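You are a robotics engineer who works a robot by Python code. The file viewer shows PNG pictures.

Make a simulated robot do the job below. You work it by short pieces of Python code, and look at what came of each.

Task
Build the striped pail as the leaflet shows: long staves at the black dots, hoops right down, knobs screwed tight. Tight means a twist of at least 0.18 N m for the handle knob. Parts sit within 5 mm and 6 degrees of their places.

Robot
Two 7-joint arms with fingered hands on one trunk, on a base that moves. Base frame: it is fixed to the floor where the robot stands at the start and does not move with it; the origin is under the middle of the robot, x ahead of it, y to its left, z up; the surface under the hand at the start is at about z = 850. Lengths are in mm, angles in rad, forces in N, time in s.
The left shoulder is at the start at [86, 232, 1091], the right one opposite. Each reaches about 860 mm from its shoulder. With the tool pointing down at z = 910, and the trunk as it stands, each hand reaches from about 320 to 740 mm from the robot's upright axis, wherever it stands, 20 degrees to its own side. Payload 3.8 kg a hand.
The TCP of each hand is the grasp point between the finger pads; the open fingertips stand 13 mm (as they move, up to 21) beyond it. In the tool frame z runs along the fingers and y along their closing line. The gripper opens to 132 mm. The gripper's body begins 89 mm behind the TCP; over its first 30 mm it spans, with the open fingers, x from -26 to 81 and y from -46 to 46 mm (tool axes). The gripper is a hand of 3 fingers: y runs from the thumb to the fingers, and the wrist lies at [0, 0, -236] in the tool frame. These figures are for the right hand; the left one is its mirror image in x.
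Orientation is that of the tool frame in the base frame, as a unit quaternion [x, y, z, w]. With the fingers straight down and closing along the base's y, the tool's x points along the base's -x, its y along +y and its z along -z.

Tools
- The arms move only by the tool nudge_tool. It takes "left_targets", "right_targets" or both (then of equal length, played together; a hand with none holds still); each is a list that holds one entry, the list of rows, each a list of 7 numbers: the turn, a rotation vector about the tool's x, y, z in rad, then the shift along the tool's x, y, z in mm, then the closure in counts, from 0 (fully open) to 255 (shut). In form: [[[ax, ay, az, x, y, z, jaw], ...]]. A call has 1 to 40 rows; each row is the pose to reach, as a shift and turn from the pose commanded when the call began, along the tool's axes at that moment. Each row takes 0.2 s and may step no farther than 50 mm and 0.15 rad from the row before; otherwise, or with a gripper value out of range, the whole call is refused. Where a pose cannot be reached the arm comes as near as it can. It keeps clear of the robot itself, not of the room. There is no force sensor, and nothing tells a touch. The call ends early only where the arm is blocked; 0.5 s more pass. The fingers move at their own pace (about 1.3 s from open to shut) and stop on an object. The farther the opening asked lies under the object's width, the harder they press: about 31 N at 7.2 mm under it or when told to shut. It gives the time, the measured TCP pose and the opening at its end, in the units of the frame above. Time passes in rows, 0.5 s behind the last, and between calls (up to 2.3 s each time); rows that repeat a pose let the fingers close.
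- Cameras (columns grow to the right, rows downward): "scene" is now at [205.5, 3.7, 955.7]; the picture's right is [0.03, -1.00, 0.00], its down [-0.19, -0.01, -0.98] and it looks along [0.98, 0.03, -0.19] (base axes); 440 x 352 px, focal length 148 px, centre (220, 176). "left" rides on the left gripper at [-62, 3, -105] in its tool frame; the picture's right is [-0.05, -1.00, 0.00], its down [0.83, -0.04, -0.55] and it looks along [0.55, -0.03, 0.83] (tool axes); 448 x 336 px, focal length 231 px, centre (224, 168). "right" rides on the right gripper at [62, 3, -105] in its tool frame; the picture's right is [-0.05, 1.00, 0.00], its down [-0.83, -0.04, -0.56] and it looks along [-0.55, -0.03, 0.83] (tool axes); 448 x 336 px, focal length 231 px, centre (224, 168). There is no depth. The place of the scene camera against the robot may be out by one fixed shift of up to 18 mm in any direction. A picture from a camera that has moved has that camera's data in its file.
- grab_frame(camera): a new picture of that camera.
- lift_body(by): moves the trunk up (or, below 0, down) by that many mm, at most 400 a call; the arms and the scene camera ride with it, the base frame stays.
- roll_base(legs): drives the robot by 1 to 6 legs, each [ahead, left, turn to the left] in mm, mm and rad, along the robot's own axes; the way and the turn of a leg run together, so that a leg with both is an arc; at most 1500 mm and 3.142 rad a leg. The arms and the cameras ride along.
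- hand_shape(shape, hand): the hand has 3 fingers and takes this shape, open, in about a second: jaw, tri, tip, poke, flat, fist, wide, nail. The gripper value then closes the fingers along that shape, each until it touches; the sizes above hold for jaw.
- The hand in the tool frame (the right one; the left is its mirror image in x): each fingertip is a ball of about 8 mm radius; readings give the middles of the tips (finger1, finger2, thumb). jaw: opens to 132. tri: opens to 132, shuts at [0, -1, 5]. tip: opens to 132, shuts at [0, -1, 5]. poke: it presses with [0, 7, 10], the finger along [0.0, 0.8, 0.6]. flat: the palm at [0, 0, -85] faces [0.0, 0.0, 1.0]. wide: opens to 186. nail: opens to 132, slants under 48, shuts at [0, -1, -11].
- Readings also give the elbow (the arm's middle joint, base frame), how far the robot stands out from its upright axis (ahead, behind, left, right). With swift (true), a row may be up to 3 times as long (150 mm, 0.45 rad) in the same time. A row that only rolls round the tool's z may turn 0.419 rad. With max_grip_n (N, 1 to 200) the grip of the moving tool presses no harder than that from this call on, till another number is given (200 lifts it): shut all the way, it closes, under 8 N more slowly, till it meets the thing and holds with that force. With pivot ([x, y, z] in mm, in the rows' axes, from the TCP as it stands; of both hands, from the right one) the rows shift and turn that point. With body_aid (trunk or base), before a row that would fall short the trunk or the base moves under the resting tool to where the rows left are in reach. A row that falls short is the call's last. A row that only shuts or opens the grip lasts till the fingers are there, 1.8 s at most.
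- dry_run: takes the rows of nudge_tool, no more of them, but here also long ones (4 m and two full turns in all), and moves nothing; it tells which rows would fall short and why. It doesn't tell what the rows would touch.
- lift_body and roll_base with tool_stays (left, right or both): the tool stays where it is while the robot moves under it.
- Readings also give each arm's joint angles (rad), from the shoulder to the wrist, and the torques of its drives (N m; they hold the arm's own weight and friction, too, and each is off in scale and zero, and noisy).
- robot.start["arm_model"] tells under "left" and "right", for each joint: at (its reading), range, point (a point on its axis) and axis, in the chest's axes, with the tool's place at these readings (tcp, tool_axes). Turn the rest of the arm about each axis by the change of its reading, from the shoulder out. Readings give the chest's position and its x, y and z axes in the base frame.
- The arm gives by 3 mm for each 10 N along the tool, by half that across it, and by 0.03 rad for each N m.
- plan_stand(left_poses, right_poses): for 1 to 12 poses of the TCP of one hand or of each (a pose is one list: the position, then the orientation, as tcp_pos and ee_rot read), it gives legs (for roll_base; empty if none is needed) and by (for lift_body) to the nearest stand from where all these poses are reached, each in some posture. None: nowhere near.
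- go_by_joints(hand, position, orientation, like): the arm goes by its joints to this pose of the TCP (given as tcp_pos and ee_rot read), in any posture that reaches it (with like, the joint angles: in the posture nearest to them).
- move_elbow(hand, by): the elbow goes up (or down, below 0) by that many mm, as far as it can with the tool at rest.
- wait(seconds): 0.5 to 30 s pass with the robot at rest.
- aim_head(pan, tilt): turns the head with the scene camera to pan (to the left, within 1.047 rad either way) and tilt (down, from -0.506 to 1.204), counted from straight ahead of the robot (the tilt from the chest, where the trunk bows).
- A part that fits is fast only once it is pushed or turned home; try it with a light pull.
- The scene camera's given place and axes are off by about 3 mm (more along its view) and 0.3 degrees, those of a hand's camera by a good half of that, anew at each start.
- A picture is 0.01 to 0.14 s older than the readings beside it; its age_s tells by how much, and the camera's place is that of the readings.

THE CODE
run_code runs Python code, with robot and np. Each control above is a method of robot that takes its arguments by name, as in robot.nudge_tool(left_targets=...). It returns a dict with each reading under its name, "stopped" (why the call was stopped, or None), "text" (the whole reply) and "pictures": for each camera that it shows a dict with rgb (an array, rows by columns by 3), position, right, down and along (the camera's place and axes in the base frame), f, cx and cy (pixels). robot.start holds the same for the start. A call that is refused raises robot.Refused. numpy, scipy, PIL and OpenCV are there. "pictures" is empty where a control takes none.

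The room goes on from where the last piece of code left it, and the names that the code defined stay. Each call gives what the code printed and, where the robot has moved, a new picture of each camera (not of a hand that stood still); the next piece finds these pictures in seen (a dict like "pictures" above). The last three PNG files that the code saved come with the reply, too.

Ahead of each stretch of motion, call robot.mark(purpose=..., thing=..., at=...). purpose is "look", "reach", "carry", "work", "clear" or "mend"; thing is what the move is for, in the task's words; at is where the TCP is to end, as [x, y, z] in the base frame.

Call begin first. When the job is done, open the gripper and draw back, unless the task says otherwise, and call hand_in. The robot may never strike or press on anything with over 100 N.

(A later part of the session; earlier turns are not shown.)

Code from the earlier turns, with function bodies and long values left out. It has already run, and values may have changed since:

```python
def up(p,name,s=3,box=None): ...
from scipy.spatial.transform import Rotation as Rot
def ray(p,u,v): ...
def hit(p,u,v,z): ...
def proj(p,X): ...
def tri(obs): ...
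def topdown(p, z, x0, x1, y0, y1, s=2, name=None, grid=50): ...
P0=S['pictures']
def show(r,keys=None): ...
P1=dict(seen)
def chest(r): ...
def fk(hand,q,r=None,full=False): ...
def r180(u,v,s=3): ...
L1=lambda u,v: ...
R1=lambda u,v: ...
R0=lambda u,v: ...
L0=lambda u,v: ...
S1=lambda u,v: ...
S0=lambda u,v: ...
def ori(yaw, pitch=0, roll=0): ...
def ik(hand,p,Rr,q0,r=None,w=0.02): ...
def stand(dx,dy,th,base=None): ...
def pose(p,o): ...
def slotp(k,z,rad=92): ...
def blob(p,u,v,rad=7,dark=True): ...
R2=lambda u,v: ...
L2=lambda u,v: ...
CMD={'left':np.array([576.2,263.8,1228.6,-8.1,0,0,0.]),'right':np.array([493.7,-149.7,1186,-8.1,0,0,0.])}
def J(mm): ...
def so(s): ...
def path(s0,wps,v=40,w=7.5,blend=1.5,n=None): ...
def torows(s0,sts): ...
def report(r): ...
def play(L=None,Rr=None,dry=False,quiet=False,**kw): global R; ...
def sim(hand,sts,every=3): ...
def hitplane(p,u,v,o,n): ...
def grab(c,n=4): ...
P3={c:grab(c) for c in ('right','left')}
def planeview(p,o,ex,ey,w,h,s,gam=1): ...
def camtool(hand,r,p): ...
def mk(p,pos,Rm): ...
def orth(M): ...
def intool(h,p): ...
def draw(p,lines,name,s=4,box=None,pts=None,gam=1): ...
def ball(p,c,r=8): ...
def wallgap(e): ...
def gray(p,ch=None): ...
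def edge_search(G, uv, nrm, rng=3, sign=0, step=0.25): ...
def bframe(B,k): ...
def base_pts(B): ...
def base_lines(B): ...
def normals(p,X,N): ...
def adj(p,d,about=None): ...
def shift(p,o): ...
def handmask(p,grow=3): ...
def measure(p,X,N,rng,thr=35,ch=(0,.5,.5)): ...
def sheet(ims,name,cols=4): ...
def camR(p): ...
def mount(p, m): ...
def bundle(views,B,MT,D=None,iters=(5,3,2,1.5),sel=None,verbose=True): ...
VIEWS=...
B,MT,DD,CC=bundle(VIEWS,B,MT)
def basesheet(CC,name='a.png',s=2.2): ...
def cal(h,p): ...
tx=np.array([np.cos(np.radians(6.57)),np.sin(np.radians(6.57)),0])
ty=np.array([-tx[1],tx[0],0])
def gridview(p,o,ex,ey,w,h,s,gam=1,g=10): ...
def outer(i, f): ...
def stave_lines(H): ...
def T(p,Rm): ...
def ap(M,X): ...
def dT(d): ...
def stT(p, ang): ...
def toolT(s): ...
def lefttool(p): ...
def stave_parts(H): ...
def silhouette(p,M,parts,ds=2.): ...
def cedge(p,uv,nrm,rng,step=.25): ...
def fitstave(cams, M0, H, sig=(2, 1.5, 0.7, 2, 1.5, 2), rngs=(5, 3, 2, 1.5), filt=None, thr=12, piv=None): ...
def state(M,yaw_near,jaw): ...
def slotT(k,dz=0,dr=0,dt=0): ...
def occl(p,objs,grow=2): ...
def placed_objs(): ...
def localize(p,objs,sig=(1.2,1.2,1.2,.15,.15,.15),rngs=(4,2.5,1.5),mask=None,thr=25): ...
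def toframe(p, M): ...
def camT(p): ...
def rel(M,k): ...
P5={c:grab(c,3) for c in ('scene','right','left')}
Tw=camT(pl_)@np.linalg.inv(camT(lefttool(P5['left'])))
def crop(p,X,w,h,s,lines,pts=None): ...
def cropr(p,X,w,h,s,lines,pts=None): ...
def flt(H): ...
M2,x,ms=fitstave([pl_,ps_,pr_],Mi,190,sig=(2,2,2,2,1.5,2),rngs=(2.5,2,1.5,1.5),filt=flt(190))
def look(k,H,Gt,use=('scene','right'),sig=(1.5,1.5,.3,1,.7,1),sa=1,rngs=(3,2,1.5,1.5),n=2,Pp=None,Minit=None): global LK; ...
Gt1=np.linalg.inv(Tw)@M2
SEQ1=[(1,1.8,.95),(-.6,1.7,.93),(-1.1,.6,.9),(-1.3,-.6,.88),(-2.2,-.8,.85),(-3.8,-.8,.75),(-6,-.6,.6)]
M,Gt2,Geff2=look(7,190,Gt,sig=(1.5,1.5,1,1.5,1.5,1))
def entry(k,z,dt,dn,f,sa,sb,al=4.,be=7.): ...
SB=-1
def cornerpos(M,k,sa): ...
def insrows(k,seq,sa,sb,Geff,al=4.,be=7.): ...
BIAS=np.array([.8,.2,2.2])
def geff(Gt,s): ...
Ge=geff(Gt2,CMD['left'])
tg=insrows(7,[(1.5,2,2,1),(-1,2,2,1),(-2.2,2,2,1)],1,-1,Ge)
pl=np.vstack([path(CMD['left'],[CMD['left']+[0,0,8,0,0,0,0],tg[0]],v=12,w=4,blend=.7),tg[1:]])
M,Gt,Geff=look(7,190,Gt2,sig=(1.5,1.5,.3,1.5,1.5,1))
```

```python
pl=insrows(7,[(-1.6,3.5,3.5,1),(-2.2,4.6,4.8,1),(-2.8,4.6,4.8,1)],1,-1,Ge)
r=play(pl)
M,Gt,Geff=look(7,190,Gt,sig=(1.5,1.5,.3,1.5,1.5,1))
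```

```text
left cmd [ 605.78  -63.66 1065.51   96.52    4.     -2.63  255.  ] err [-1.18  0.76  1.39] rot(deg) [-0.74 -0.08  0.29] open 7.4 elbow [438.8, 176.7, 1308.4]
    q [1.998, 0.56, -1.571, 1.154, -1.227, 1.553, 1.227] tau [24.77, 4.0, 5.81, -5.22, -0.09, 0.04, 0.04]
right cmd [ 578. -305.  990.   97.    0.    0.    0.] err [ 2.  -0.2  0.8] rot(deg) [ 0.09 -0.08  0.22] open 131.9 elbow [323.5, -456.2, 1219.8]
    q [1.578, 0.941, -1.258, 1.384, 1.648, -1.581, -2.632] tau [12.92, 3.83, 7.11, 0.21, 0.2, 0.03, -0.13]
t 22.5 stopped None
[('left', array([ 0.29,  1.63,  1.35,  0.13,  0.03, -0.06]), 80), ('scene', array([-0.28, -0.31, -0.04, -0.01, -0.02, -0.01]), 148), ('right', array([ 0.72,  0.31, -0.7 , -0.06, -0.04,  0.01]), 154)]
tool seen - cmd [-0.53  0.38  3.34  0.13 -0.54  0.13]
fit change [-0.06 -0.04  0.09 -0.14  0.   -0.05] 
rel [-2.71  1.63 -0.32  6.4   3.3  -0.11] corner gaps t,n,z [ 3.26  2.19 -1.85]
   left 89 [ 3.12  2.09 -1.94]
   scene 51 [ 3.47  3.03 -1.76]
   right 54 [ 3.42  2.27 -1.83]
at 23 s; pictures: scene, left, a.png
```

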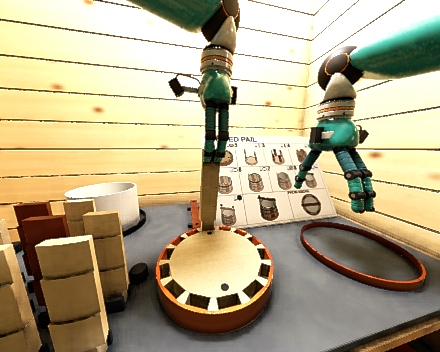

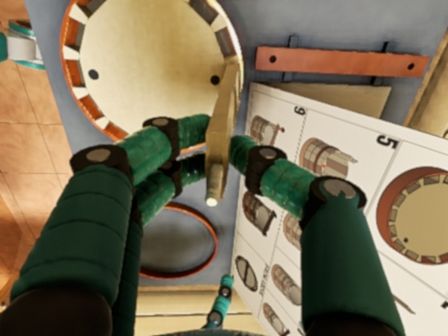

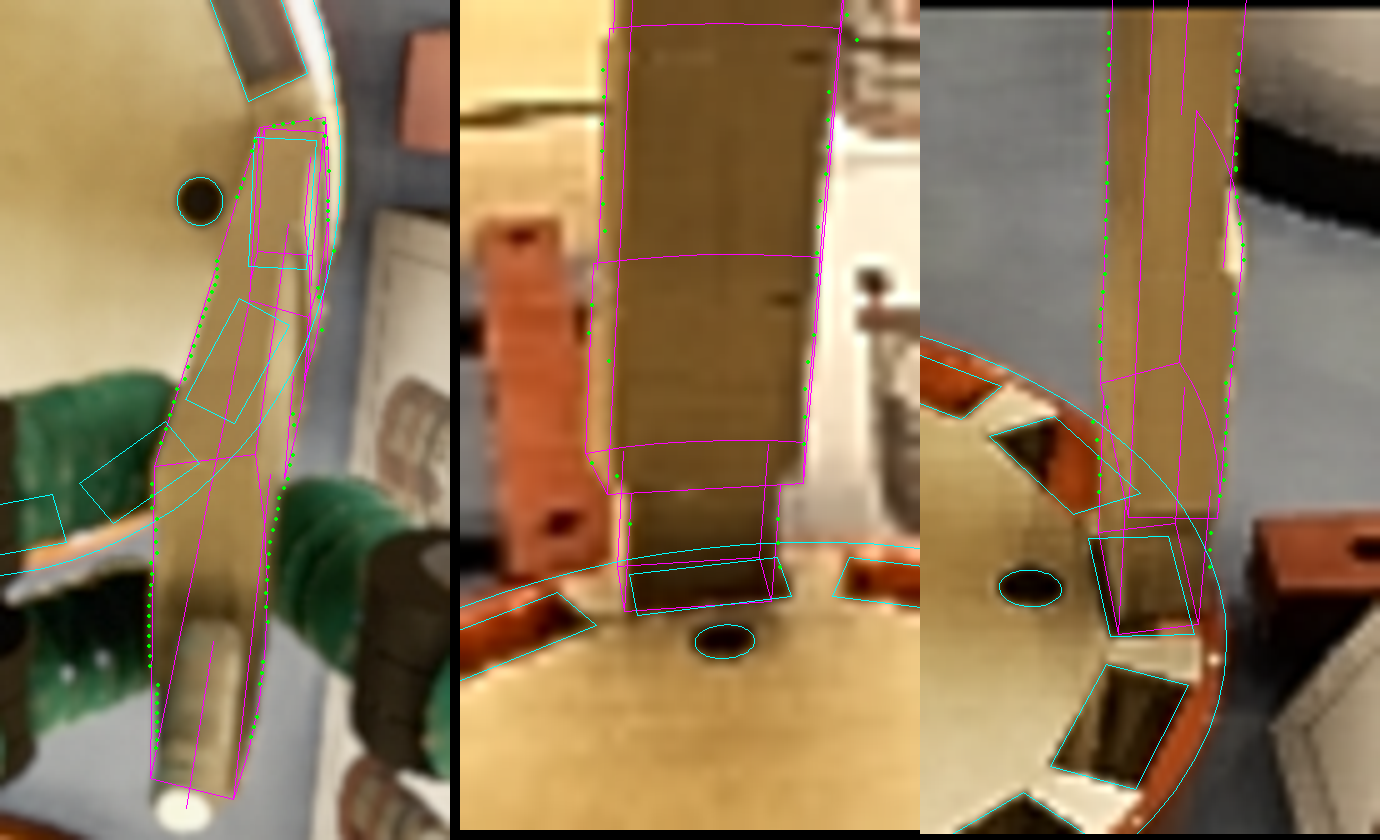

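```python
pl=insrows(7,[(-2,1.5,.5,.95),(-2.3,-.2,-.7,.94),(-2.8,-1.2,-1.2,.93),(-4,-1.2,-1.2,.88),(-6.5,-1,-1,.72)],1,-1,Geff)
robot.mark(purpose="carry",thing="long stave",at=[float(v) for v in pl[-1,:3]])
r=play(pl);Ge=Geff.copy()
M,Gt,Geff=look(7,190,Gt,sig=(1.5,1.5,.3,1.5,1.5,1))
```

```text
left cmd [ 607.07  -66.51 1061.07   96.55    3.57   -1.27  255.  ] err [0.53 0.31 0.63] rot(deg) [-0.46 -0.35  0.21] open 7.5 elbow [437.0, 170.7, 1300.6]
    q [1.986, 0.539, -1.567, 1.112, -1.218, 1.56, 1.204] tau [24.82, 4.24, 6.25, -4.81, 0.05, 0.03, 0.0]
right cmd [ 578. -305.  990.   97.    0.    0.    0.] err [2.  0.  0.7] rot(deg) [ 0.09 -0.08  0.22] open 131.9 elbow [324.0, -458.3, 1219.0]
    q [1.578, 0.941, -1.258, 1.384, 1.648, -1.581, -2.632] tau [12.95, 3.92, 7.49, 0.17, 0.23, -0.07, -0.18]
t 23.9 stopped None
[('left', array([ 0.23,  0.93,  2.1 ,  0.09,  0.07, -0.03]), 77), ('scene', array([-0.24, -0.29,  0.04, -0.01, -0.02, -0.  ]), 148), ('right', array([ 0.69,  0.29, -0.63, -0.07, -0.05,  0.  ]), 148)]
tool seen - cmd [ 0.58  0.24  2.9   0.11 -0.32 -0.19]
fit change [-0.14  0.31  0.09 -0.14  0.31  0.2 ] 
rel [ 0.07  0.31 -5.4   5.23  3.4   0.17] corner gaps t,n,z [ 0.46  0.92 -6.82]
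   left 91 [ 0.12  1.2  -6.85]
   scene 53 [ 0.52  1.86 -6.73]
   right 57 [ 0.15  0.66 -6.85]
at 24 s; pictures: scene, left, a.png
```

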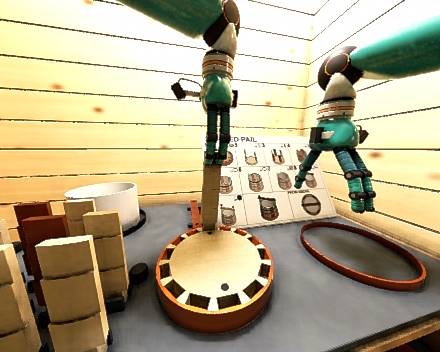

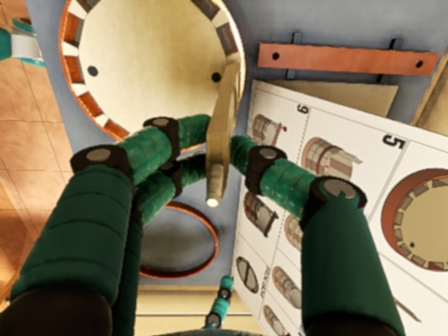

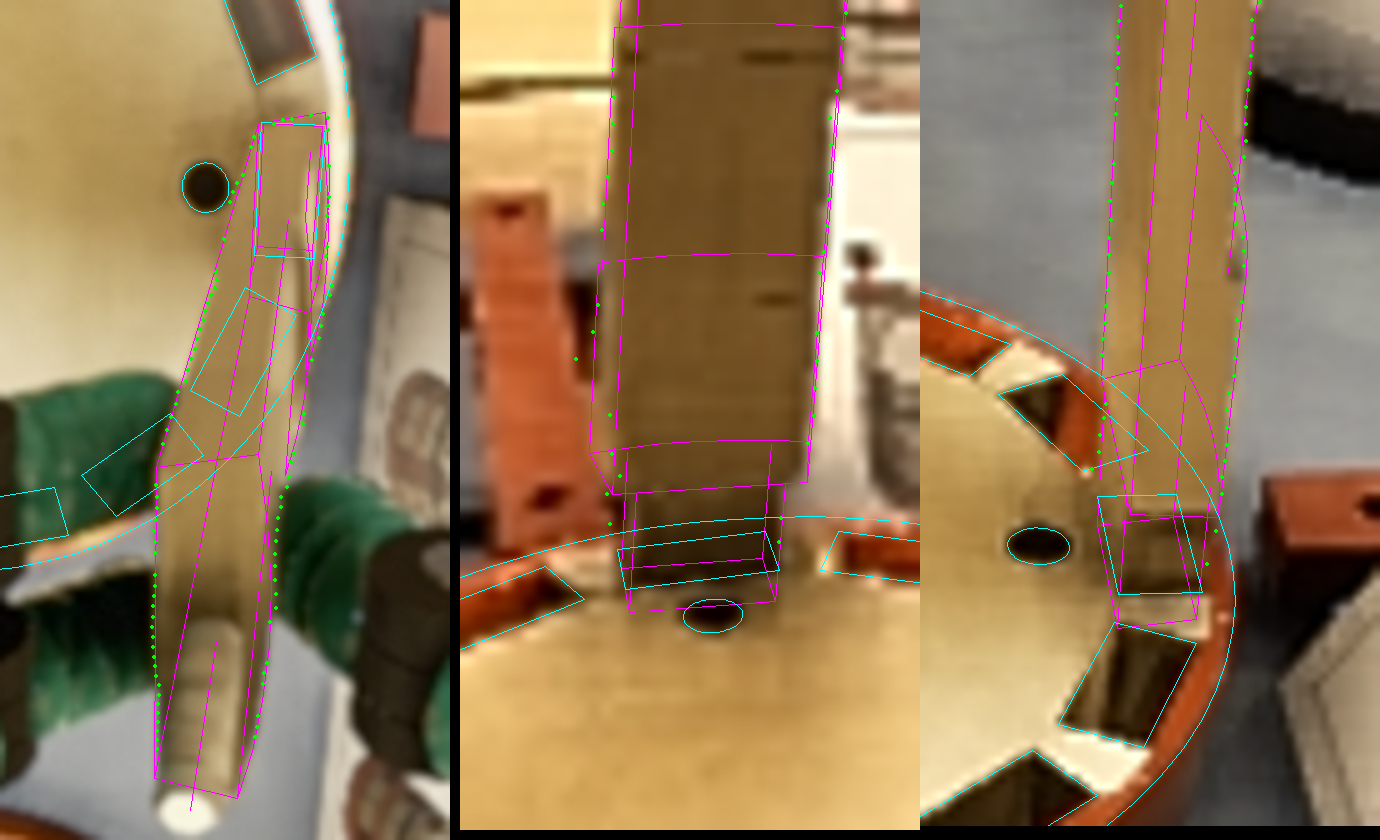

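```python
BIAS=np.array([.7,.2,2.5]);Ge=geff(Gt,CMD['left'])
pl=insrows(7,[(-8.5,.3,.4,.5),(-11.5,.4,.4,.25),(-16,.5,.4,.08),(-21,.5,.4,0),(-26,.5,.4,0),(-29,.5,.4,0)],1,-1,Ge)
robot.mark(purpose="work",thing="long stave",at=[float(v) for v in pl[-1,:3]])
r=play(pl)
M,Gt,Geff=look(7,190,Gt,sig=(1.5,1.5,1,1.5,1.5,1))
```

```text
left cmd [ 621.17  -54.31 1039.02   96.35   -0.16    3.76  255.  ] err [-0.97 -0.09  3.68] rot(deg) [-0.48 -0.61  0.24] open 7.7 elbow [447.2, 182.8, 1282.7]
    q [1.913, 0.559, -1.538, 1.033, -1.178, 1.546, 1.096] tau [19.47, 3.45, 3.51, -2.73, -0.08, 0.0, 0.05]
right cmd [ 578. -305.  990.   97.    0.    0.    0.] err [ 0.7 -0.4 -0.6] rot(deg) [0.08 0.09 0.22] open 131.9 elbow [324.0, -458.3, 1219.0]
    q [1.576, 0.939, -1.26, 1.382, 1.648, -1.581, -2.634] tau [12.42, 3.73, 7.37, 0.25, 0.2, 0.01, -0.1]
t 25.6 stopped None
[('left', array([ 0.01,  1.68,  1.08,  0.13,  0.05, -0.12]), 74), ('scene', array([-0.13, -0.4 ,  0.02,  0.01, -0.01, -0.03]), 142), ('right', array([ 1.13,  0.31,  0.39,  0.05, -0.04, -0.09]), 143)]
tool seen - cmd [-0.25 -0.19  7.08  0.1  -0.42 -0.37]
fit change [ 0.48 -0.04  0.17 -0.13  0.56 -0.34] 
rel [  0.5   -0.59 -24.16   0.24   0.14  -0.24] corner gaps t,n,z [  0.03  -0.15 -24.22]
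   left 96 [ -0.13   0.25 -24.28]
   scene 47 [  0.04   0.38 -24.23]
   right 58 [ -0.24  -0.35 -24.23]
at 26 s; pictures: scene, left, a.png
```

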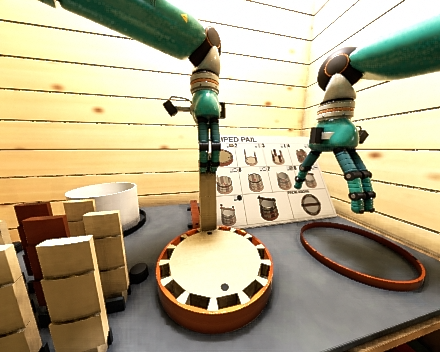

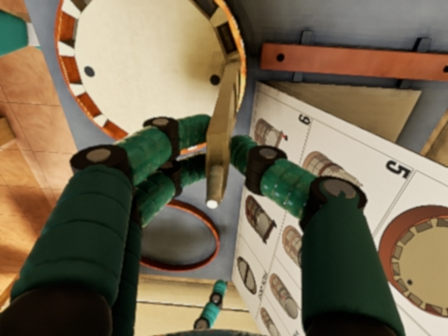

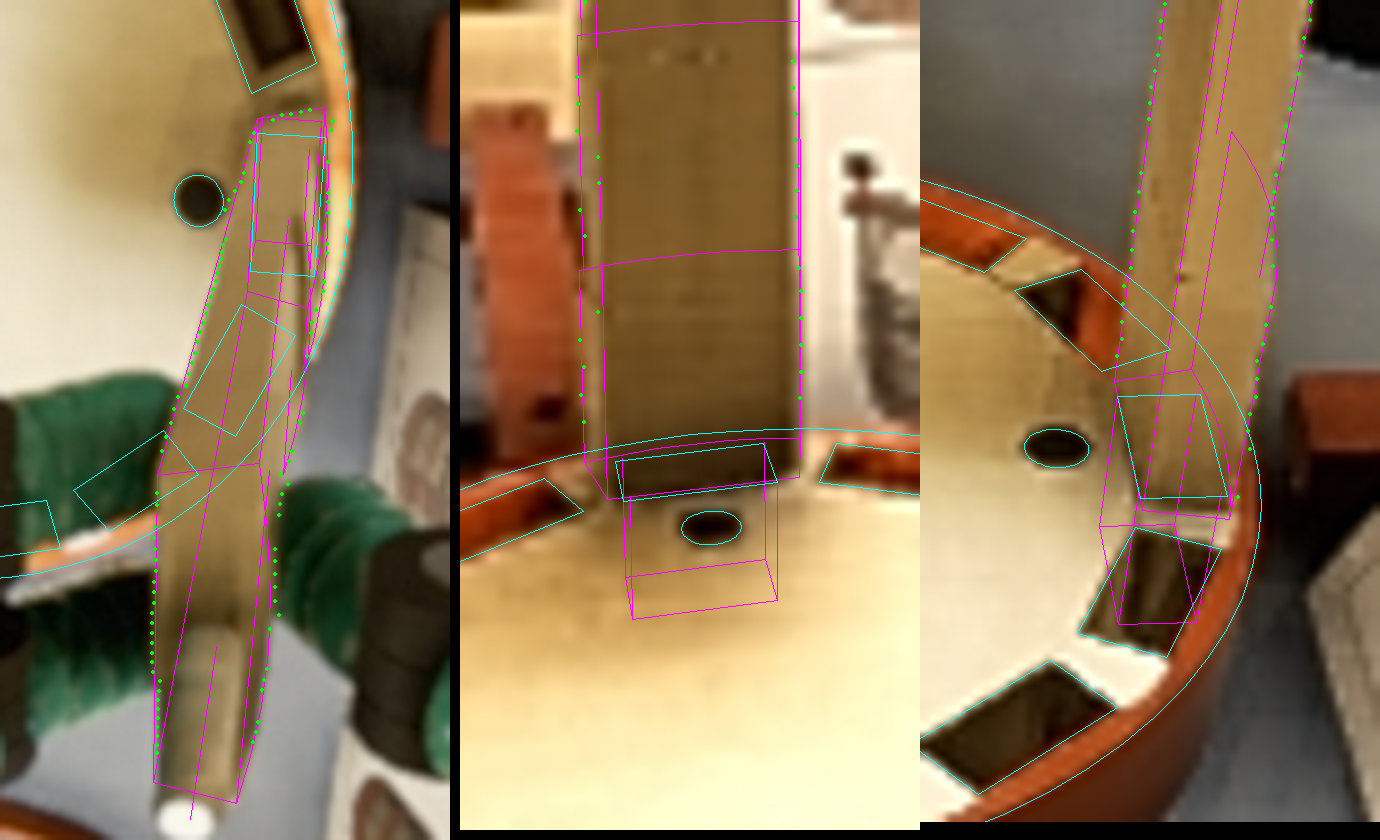

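```python
cA=LK['cams'];MA=M.copy()
r=play([CMD['left']+[0,0,-2.5,0,0,0,0],CMD['left']+[0,0,-5,0,0,0,0]])
M,Gt,Geff=look(7,190,Gt,sig=(1.5,1.5,1.5,1.5,1.5,1))
cB=LK['cams']
sheet([cropr(c[2],MA[:3,3]+[0,0,35],18,20,18,[]) for c in (cA,cB)],'b.png')
```

```text
left cmd [ 621.17  -54.31 1034.02   96.35   -0.16    3.76  255.  ] err [-1.47 -2.19  9.98] rot(deg) [-0.64 -0.78  0.25] open 8.2 elbow [443.0, 181.0, 1280.6]
    q [1.909, 0.557, -1.538, 1.03, -1.18, 1.543, 1.096] tau [12.75, 1.9, 1.05, -1.88, -0.11, -0.01, 0.01]
right cmd [ 578. -305.  990.   97.    0.    0.    0.] err [-0.4  0.2 -0.3] rot(deg) [0.08 0.09 0.22] open 131.9 elbow [324.0, -458.3, 1219.0]
    q [1.576, 0.939, -1.26, 1.381, 1.648, -1.58, -2.634] tau [13.24, 3.96, 7.6, 0.39, 0.19, 0.01, -0.07]
t 26.4 stopped None
[('left', array([ 0.25,  1.64,  1.7 ,  0.11,  0.05, -0.06]), 75), ('scene', array([-0.19, -0.35,  0.11,  0.01, -0.01, -0.01]), 142), ('right', array([ 0.45,  0.28, -1.36, -0.13, -0.12, -0.01]), 138)]
tool seen - cmd [-0.06 -0.87 11.57  0.12 -0.58 -0.58]
fit change [-0.32  0.1  -0.03 -0.26  0.16  0.  ] 
rel [  0.87  -0.5  -24.69   0.2    0.15  -0.21] corner gaps t,n,z [ -0.35  -0.05 -24.75]
   left 95 [ -0.51   0.09 -24.77]
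   scene 47 [ -0.09   0.3  -24.76]
   right 59 [ -0.85  -0.21 -24.73]
at 26 s; pictures: scene, a.png, b.png
```

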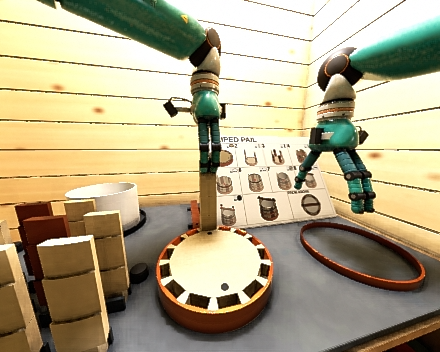

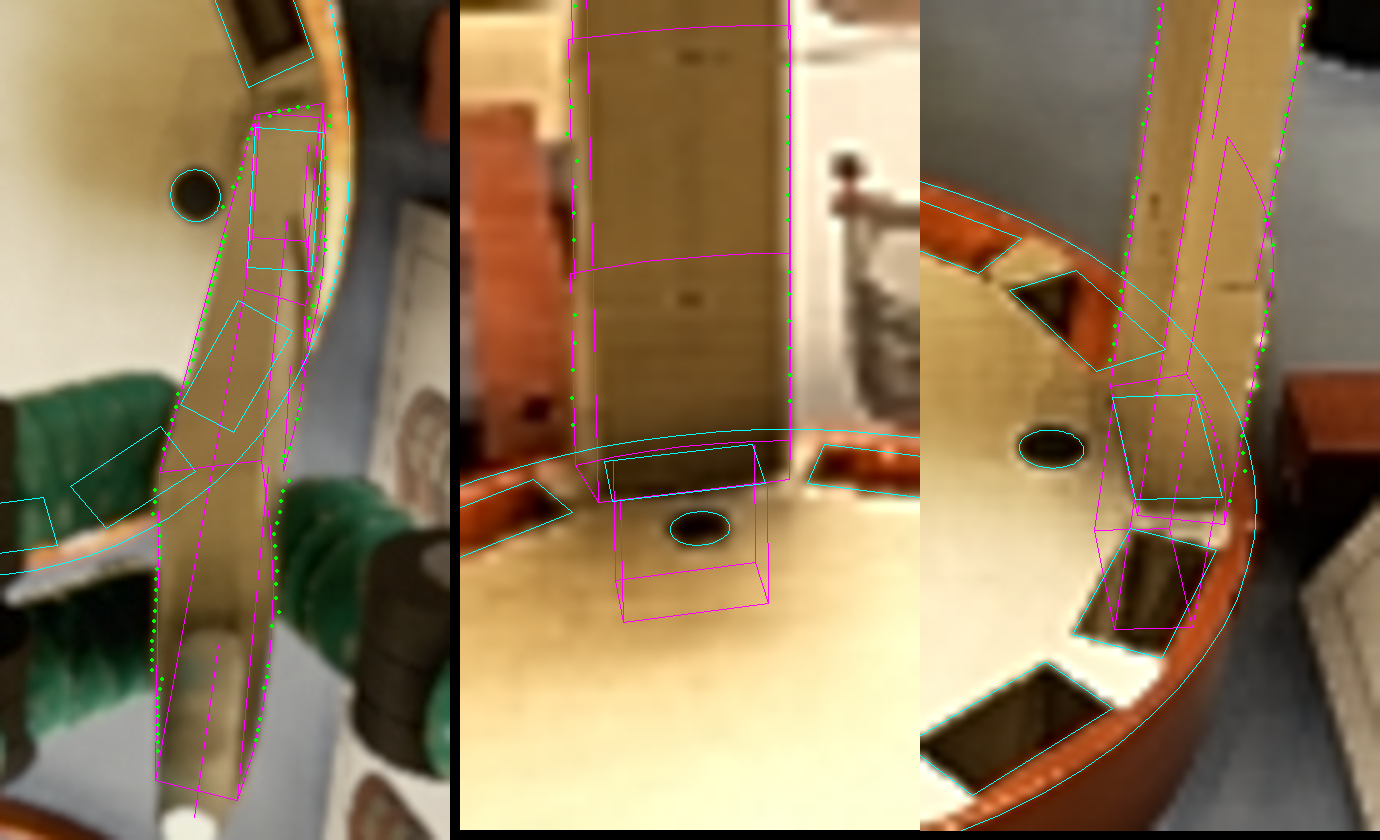

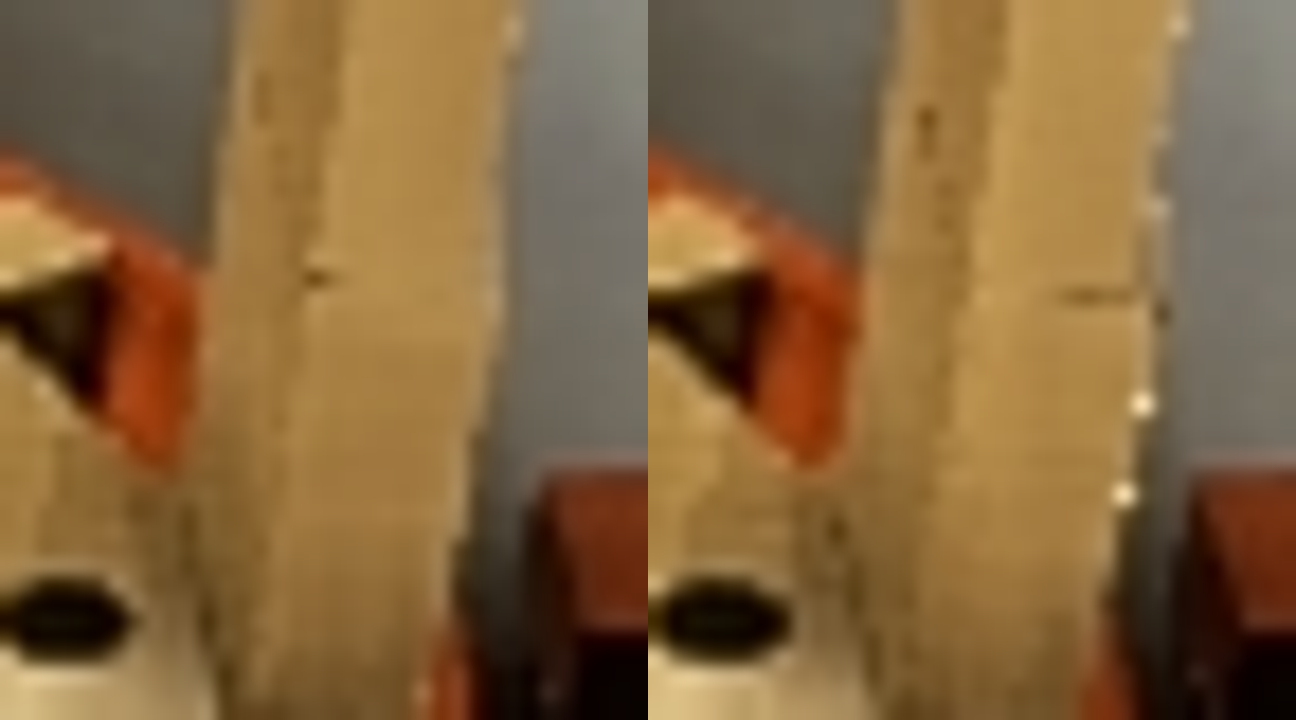

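```python
r=play([CMD['left']+[0,0,6,0,0,0,0],CMD['left']+[0,0,10,0,0,0,0],CMD['left']+[0,0,12.5,0,0,0,0]])
M,Gt,Geff=look(7,190,Gt,sig=(1.5,1.5,1.5,1.5,1.5,1))
cC=LK['cams']
sheet([cropr(c[2],MA[:3,3]+[0,0,35],18,20,12,[]) for c in (cA,cB,cC)],'b.png')
```

```text
left cmd [ 621.17  -54.31 1046.52   96.35   -0.16    3.76  255.  ] err [-0.67 -0.29  1.08] rot(deg) [-0.24 -0.52  0.4 ] open 8.5 elbow [446.2, 180.2, 1281.2]
    q [1.92, 0.559, -1.536, 1.03, -1.176, 1.555, 1.096] tau [25.17, 4.08, 5.74, -4.16, 0.02, -0.06, 0.03]
right cmd [ 578. -305.  990.   97.    0.    0.    0.] err [ 2.6  0.3 -0.3] rot(deg) [ 0.09 -0.08  0.22] open 131.9 elbow [319.6, -458.1, 1220.2]
    q [1.58, 0.942, -1.258, 1.384, 1.648, -1.581, -2.632] tau [12.46, 3.63, 7.22, 0.17, 0.19, 0.01, -0.05]
t 28.0 stopped None
[('left', array([-0.03,  1.83,  1.43,  0.13,  0.07, -0.07]), 72), ('scene', array([-0.15, -0.32, -0.04,  0.  , -0.02, -0.01]), 143), ('right', array([ 1.25,  0.38, -0.83, -0.06, -0.1 , -0.03]), 142)]
tool seen - cmd [ 0.06  0.16  2.76  0.09 -0.25 -0.31]
fit change [ 0.31 -0.59  0.15  0.64 -0.38  0.35] 
rel [  0.31   0.25 -20.86   0.57   0.09   0.11] corner gaps t,n,z [  0.17   0.77 -20.95]
   left 99 [ -0.08   0.98 -21.01]
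   scene 49 [  0.51   1.4  -20.98]
   right 59 [ -0.04   0.64 -20.95]
at 28 s; pictures: scene, left, a.png, b.png
```

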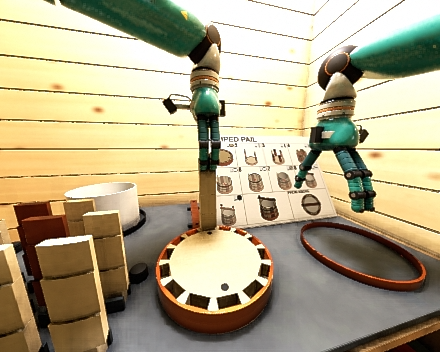

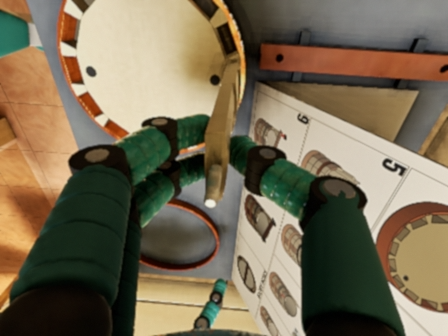

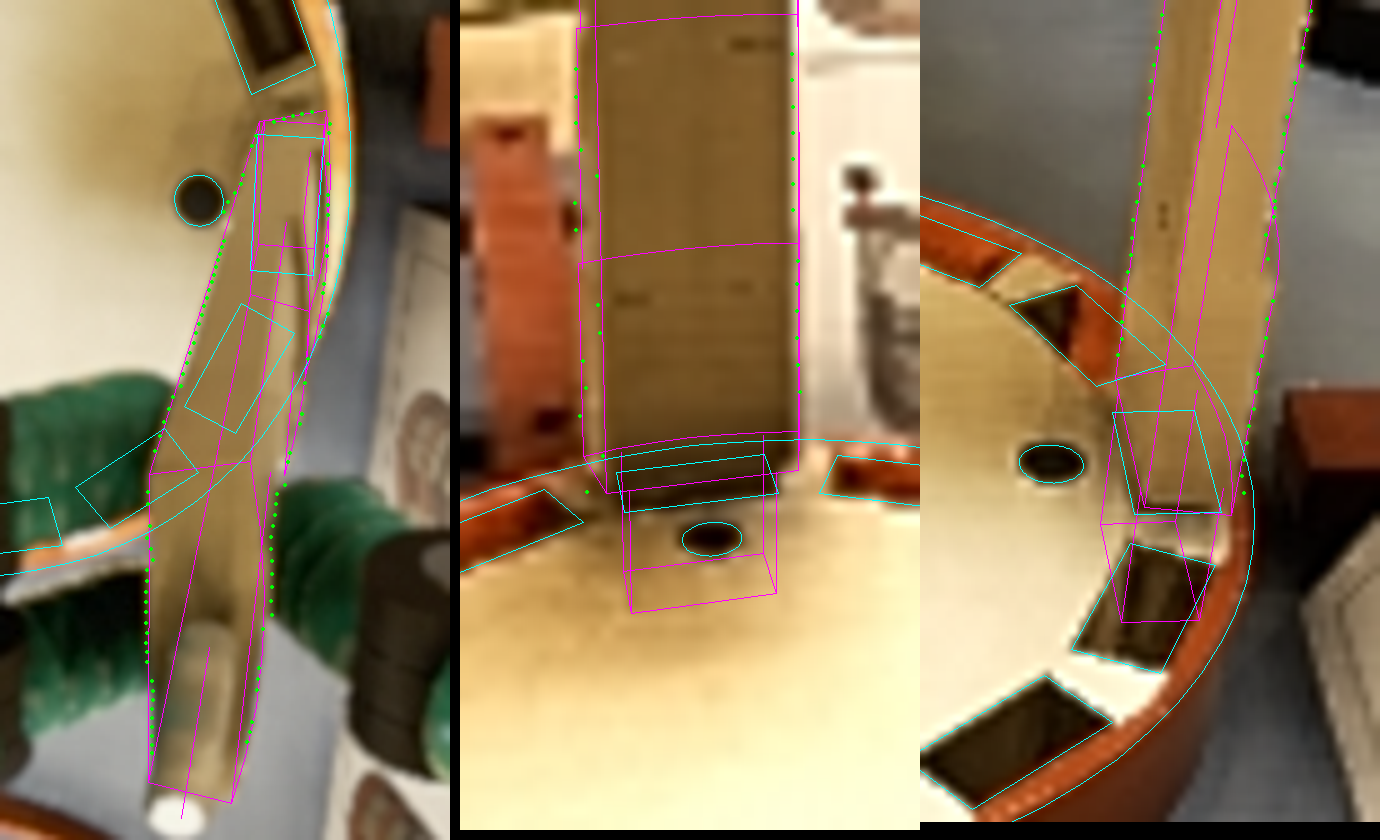

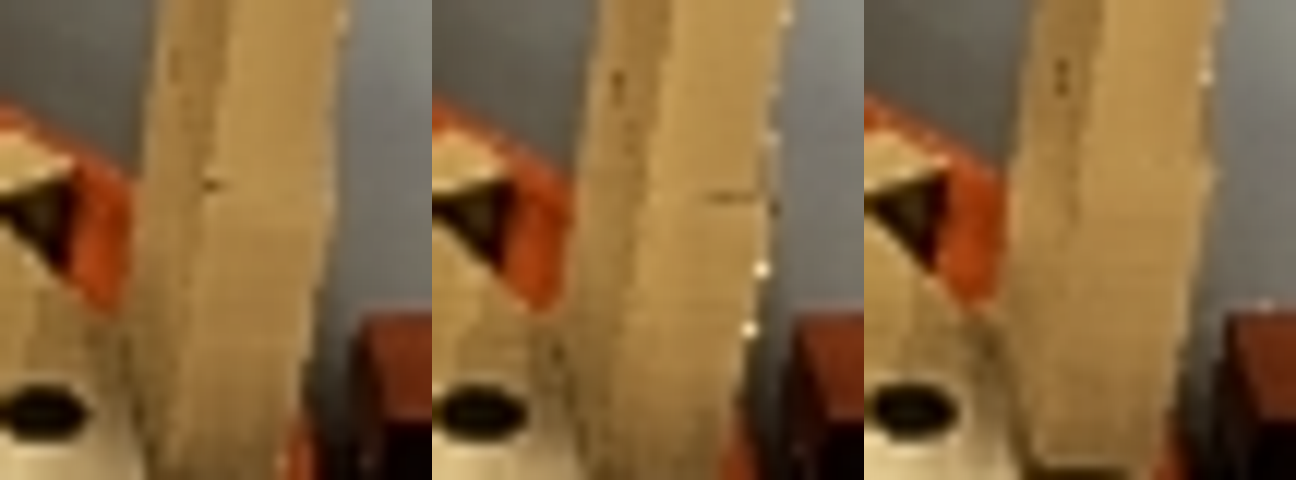

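```python
s=CMD['left'].copy()
r=play([s+[0,0,-z,0,0,0,0] for z in (5,11,17,17)])
M,Gt,Geff=look(7,190,Gt,sig=(1.5,1.5,2,1.5,1.5,1))
cD=LK['cams']
r=play([s+[0,0,-z,0,0,0,0] for z in (10,4,1)])
M,Gt,Geff=look(7,190,Gt,sig=(1.5,1.5,2,1.5,1.5,1))
cE=LK['cams']
sheet([cropr(c[2],MA[:3,3]+[0,0,22],18,14,14,[]) for c in (cB,cC,cD,cE)],'b.png',2)
```

```text
left cmd [ 621.17  -54.31 1029.52   96.35   -0.16    3.76  255.  ] err [-2.07 -2.19 12.28] rot(deg) [-0.64 -0.78  0.25] open 9.9 elbow [443.6, 183.0, 1279.4]
    q [1.906, 0.557, -1.536, 1.031, -1.183, 1.539, 1.096] tau [8.1, 1.05, -0.61, -0.64, -0.34, -0.07, 0.03]
right cmd [ 578. -305.  990.   97.    0.    0.    0.] err [ 0.   0.6 -2. ] rot(deg) [0.08 0.09 0.29] open 131.9 elbow [323.4, -454.4, 1220.0]
    q [1.574, 0.937, -1.26, 1.379, 1.648, -1.58, -2.635] tau [13.98, 4.35, 7.48, 0.37, 0.23, -0.03, -0.03]
t 29.1 stopped None
[('left', array([ 0.36,  1.65,  1.93,  0.11,  0.06, -0.15]), 72), ('scene', array([-0.19, -0.39,  0.07,  0.  , -0.02, -0.02]), 142), ('right', array([ 0.5 ,  0.1 , -0.69, -0.06, -0.08, -0.04]), 140)]
tool seen - cmd [-0.28 -0.64 14.94  0.19 -0.79 -0.56]
fit change [ 0.49 -0.75  0.67  0.11  0.85 -0.14] 
rel [  0.65   0.19 -24.99   0.93   0.4    0.08] corner gaps t,n,z [ -0.16   0.71 -25.19]
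   left 103 [ -0.4    0.99 -25.23]
   scene 47 [  0.14   1.01 -25.21]
   right 56 [ -0.34   0.59 -25.2 ]
left cmd [ 621.17  -54.31 1045.52   96.35   -0.16    3.76  255.  ] err [-1.57  0.81  0.98] rot(deg) [-0.32 -0.61  0.31] open 9.5 elbow [445.8, 184.4, 1282.5]
    q [1.918, 0.564, -1.534, 1.037, -1.18, 1.555, 1.098] tau [25.5, 4.17, 5.97, -4.8, 0.11, 0.12, -0.02]
right cmd [ 578. -305.  990.   97.    0.    0.    0.] err [ 1.4 -0.1  0.9] rot(deg) [0.16 0.01 0.22] open 131.9 elbow [322.4, -458.7, 1221.8]
    q [1.581, 0.942, -1.257, 1.386, 1.648, -1.583, -2.63] tau [12.54, 3.33, 6.83, 0.02, 0.12, 0.0, -0.09]
t 30.2 stopped None
[('left', array([ 0.11,  0.56,  1.29,  0.05,  0.05, -0.04]), 74), ('scene', array([-0.13, -0.27, -0.14, -0.  , -0.03, -0.03]), 145), ('right', array([ 0.44,  0.06, -0.2 , -0.03, -0.02, -0.05]), 144)]
tool seen - cmd [ 0.21  1.58  3.24  0.12 -0.37 -0.34]
fit change [-0.51  0.2  -0.35 -0.11 -0.79  0.03] 
rel [ -0.91   0.12 -21.05   0.6    0.03   0.04] corner gaps t,n,z [  1.4    0.63 -21.12]
   left 101 [  1.31   0.83 -21.19]
   scene 50 [  1.31   1.5  -21.11]
   right 58 [  1.08   0.44 -21.11]
at 30 s; pictures: scene, a.png, b.png
```

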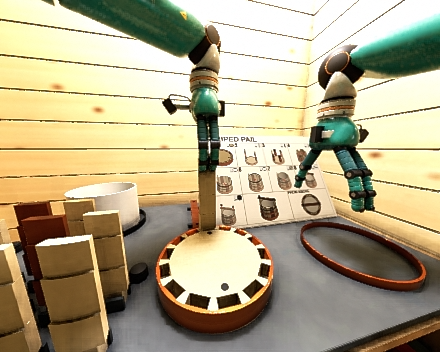

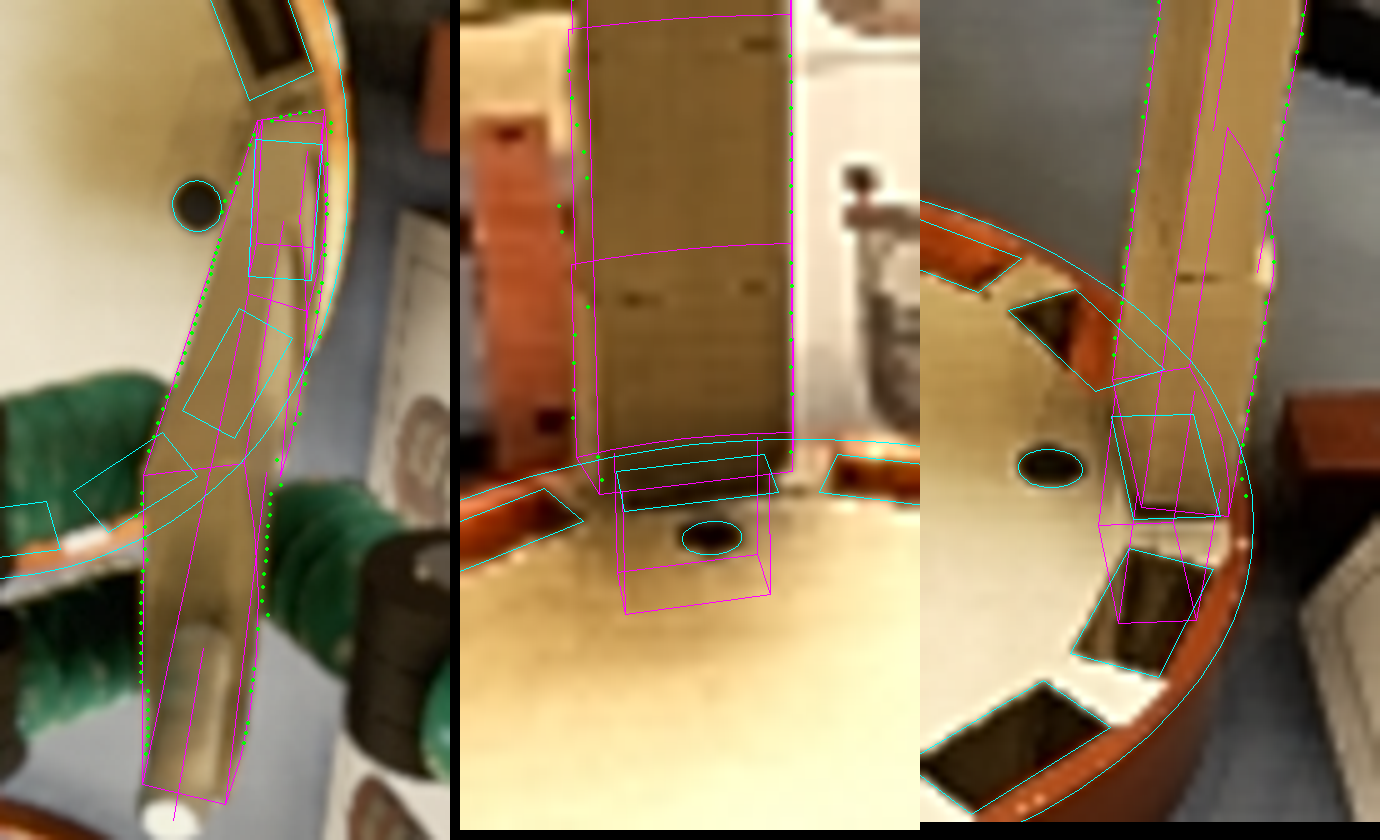

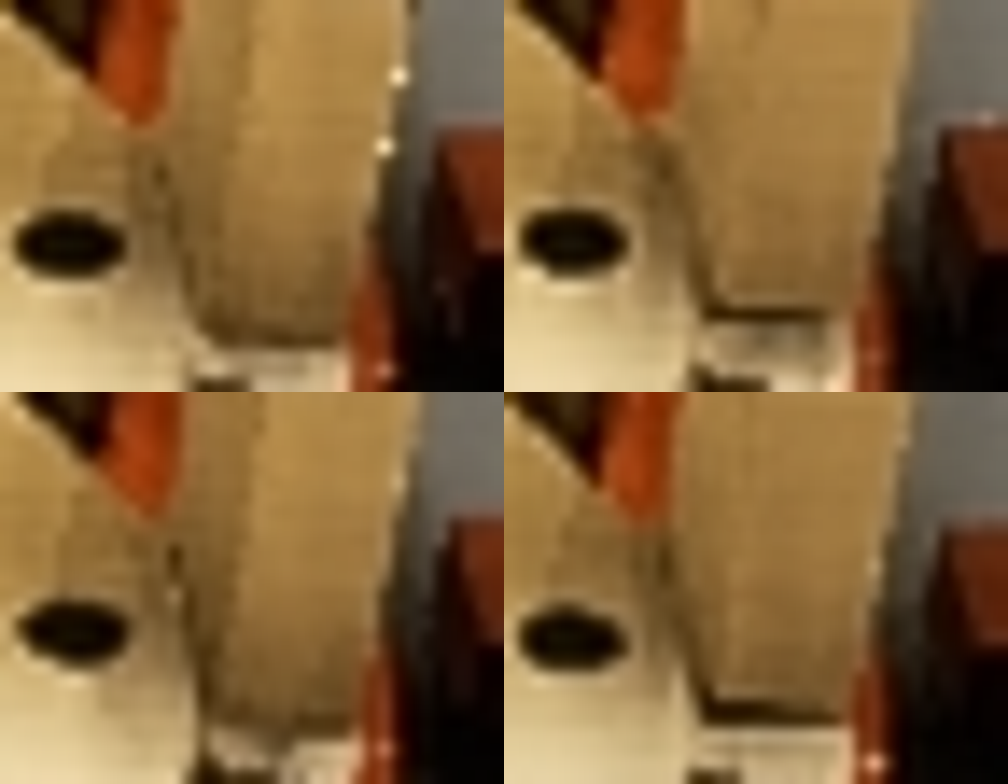

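```python
VIEWS+=[('left',P5['left'])]
cl0,cl1,cl2,cl3=cal('left',P0['left']),cal('left',P1['left']),CC[4],cal('left',P3['left'])
pk={(1,1):((762,422),(252,607),(317,770)),(1,2):((925,413),(481,592),(464,745)),(1,3):((1092,404),(708,577),(616,718)),(1,4):((1262,397),(940,562),(771,692)),(2,1):((763,257),(251,368),(277,642)),(2,2):((952,244),(502,350),(434,612)),(2,3):((1142,232),(758,335),(598,582)),(2,4):(None,(1015,315),(766,548)),(2,5):(None,(1280,292),(946,514)),(3,3):(None,None,(580,417)),(3,4):(None,None,(766,375))}
A=[];b=[]
for (i,j),(a,b_,c) in pk.items():
    X=hit(cl2,*L2(*c)[1:],1001);o=X-(i-1)*60*tx+(j-1)*60*ty;A.append(o)
    print(i,j,X,o, hit(cl1,*L1(*b_)[1:],1001) if b_ else '')
print(np.mean(A,0))
def rackT(i,j): return stT(RO+(i-1)*60*tx-(j-1)*60*ty,186.57)
RO=np.mean(A,0)-1.1*tx;RO[2]=861.5;print(RO,rackT(3,2)[:3,3],rackT(3,1)[:3,3])
al=[(i,j) for i in(1,2,3) for j in range(1,6) if (i,j)!=(3,5)]
def racklines(al): return [ap(rackT(i,j),l) for i,j in al for l in stave_lines(190 if (i==3 and j<3) else 140)[-14:] if l[:,2].min()>100 or True]
tops=[ap(rackT(i,j),[(-17.9,-6.7,h),(17.9,-6.7,h)]+[(*outer(2,f),h) for f in np.linspace(1,-1,7)]+[(-17.9,-6.7,h)]) for i,j in al for h in [190 if (i==3 and j<3) else 140]]
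draw(cl3,tops,'a.png',5,(190,0,420,220));draw(CC[6],tops,'b.png',6,(0,190,160,290));draw(CC[1],tops,'c.png',6,(320,10,448,160));
```

```text
1 1 [ 406.58  315.87 1001.  ] [ 406.58  315.87 1001.  ] [ 406.31  315.13 1001.  ]
1 2 [ 413.16  256.65 1001.  ] [ 406.3   316.25 1001.  ] [ 413.44  254.83 1001.  ]
1 3 [ 420.28  197.3  1001.  ] [ 406.55  316.52 1001.  ] [ 420.46  195.76 1001.  ]
1 4 [ 426.62  138.68 1001.  ] [ 406.02  317.5  1001.  ] [ 427.47  136.07 1001.  ]
2 1 [ 465.08  322.4  1001.  ] [ 405.47  315.54 1001.  ] [ 465.49  321.57 1001.  ]
2 2 [ 471.99  263.9  1001.  ] [ 405.52  316.64 1001.  ] [ 472.54  261.97 1001.  ]
2 3 [ 478.44  204.87 1001.  ] [ 405.1   317.22 1001.  ] [ 478.91  201.73 1001.  ]
2 4 [ 486.06  146.54 1001.  ] [ 405.86  318.5  1001.  ] [ 486.29  142.35 1001.  ]
2 5 [ 493.03   86.25 1001.  ] [ 405.97  317.81 1001.  ] [ 494.28   82.28 1001.  ]
3 3 [ 537.45  211.32 1001.  ] [ 404.51  316.8  1001.  ] 
3 4 [ 545.39  152.51 1001.  ] [ 405.58  317.6  1001.  ] 
[ 405.77  316.93 1001.  ]
[404.68 316.8  861.5 ] [530.75 270.93 861.5 ] [523.89 330.53 861.5 ]
at 30 s; pictures: a.png, b.png, c.png
```

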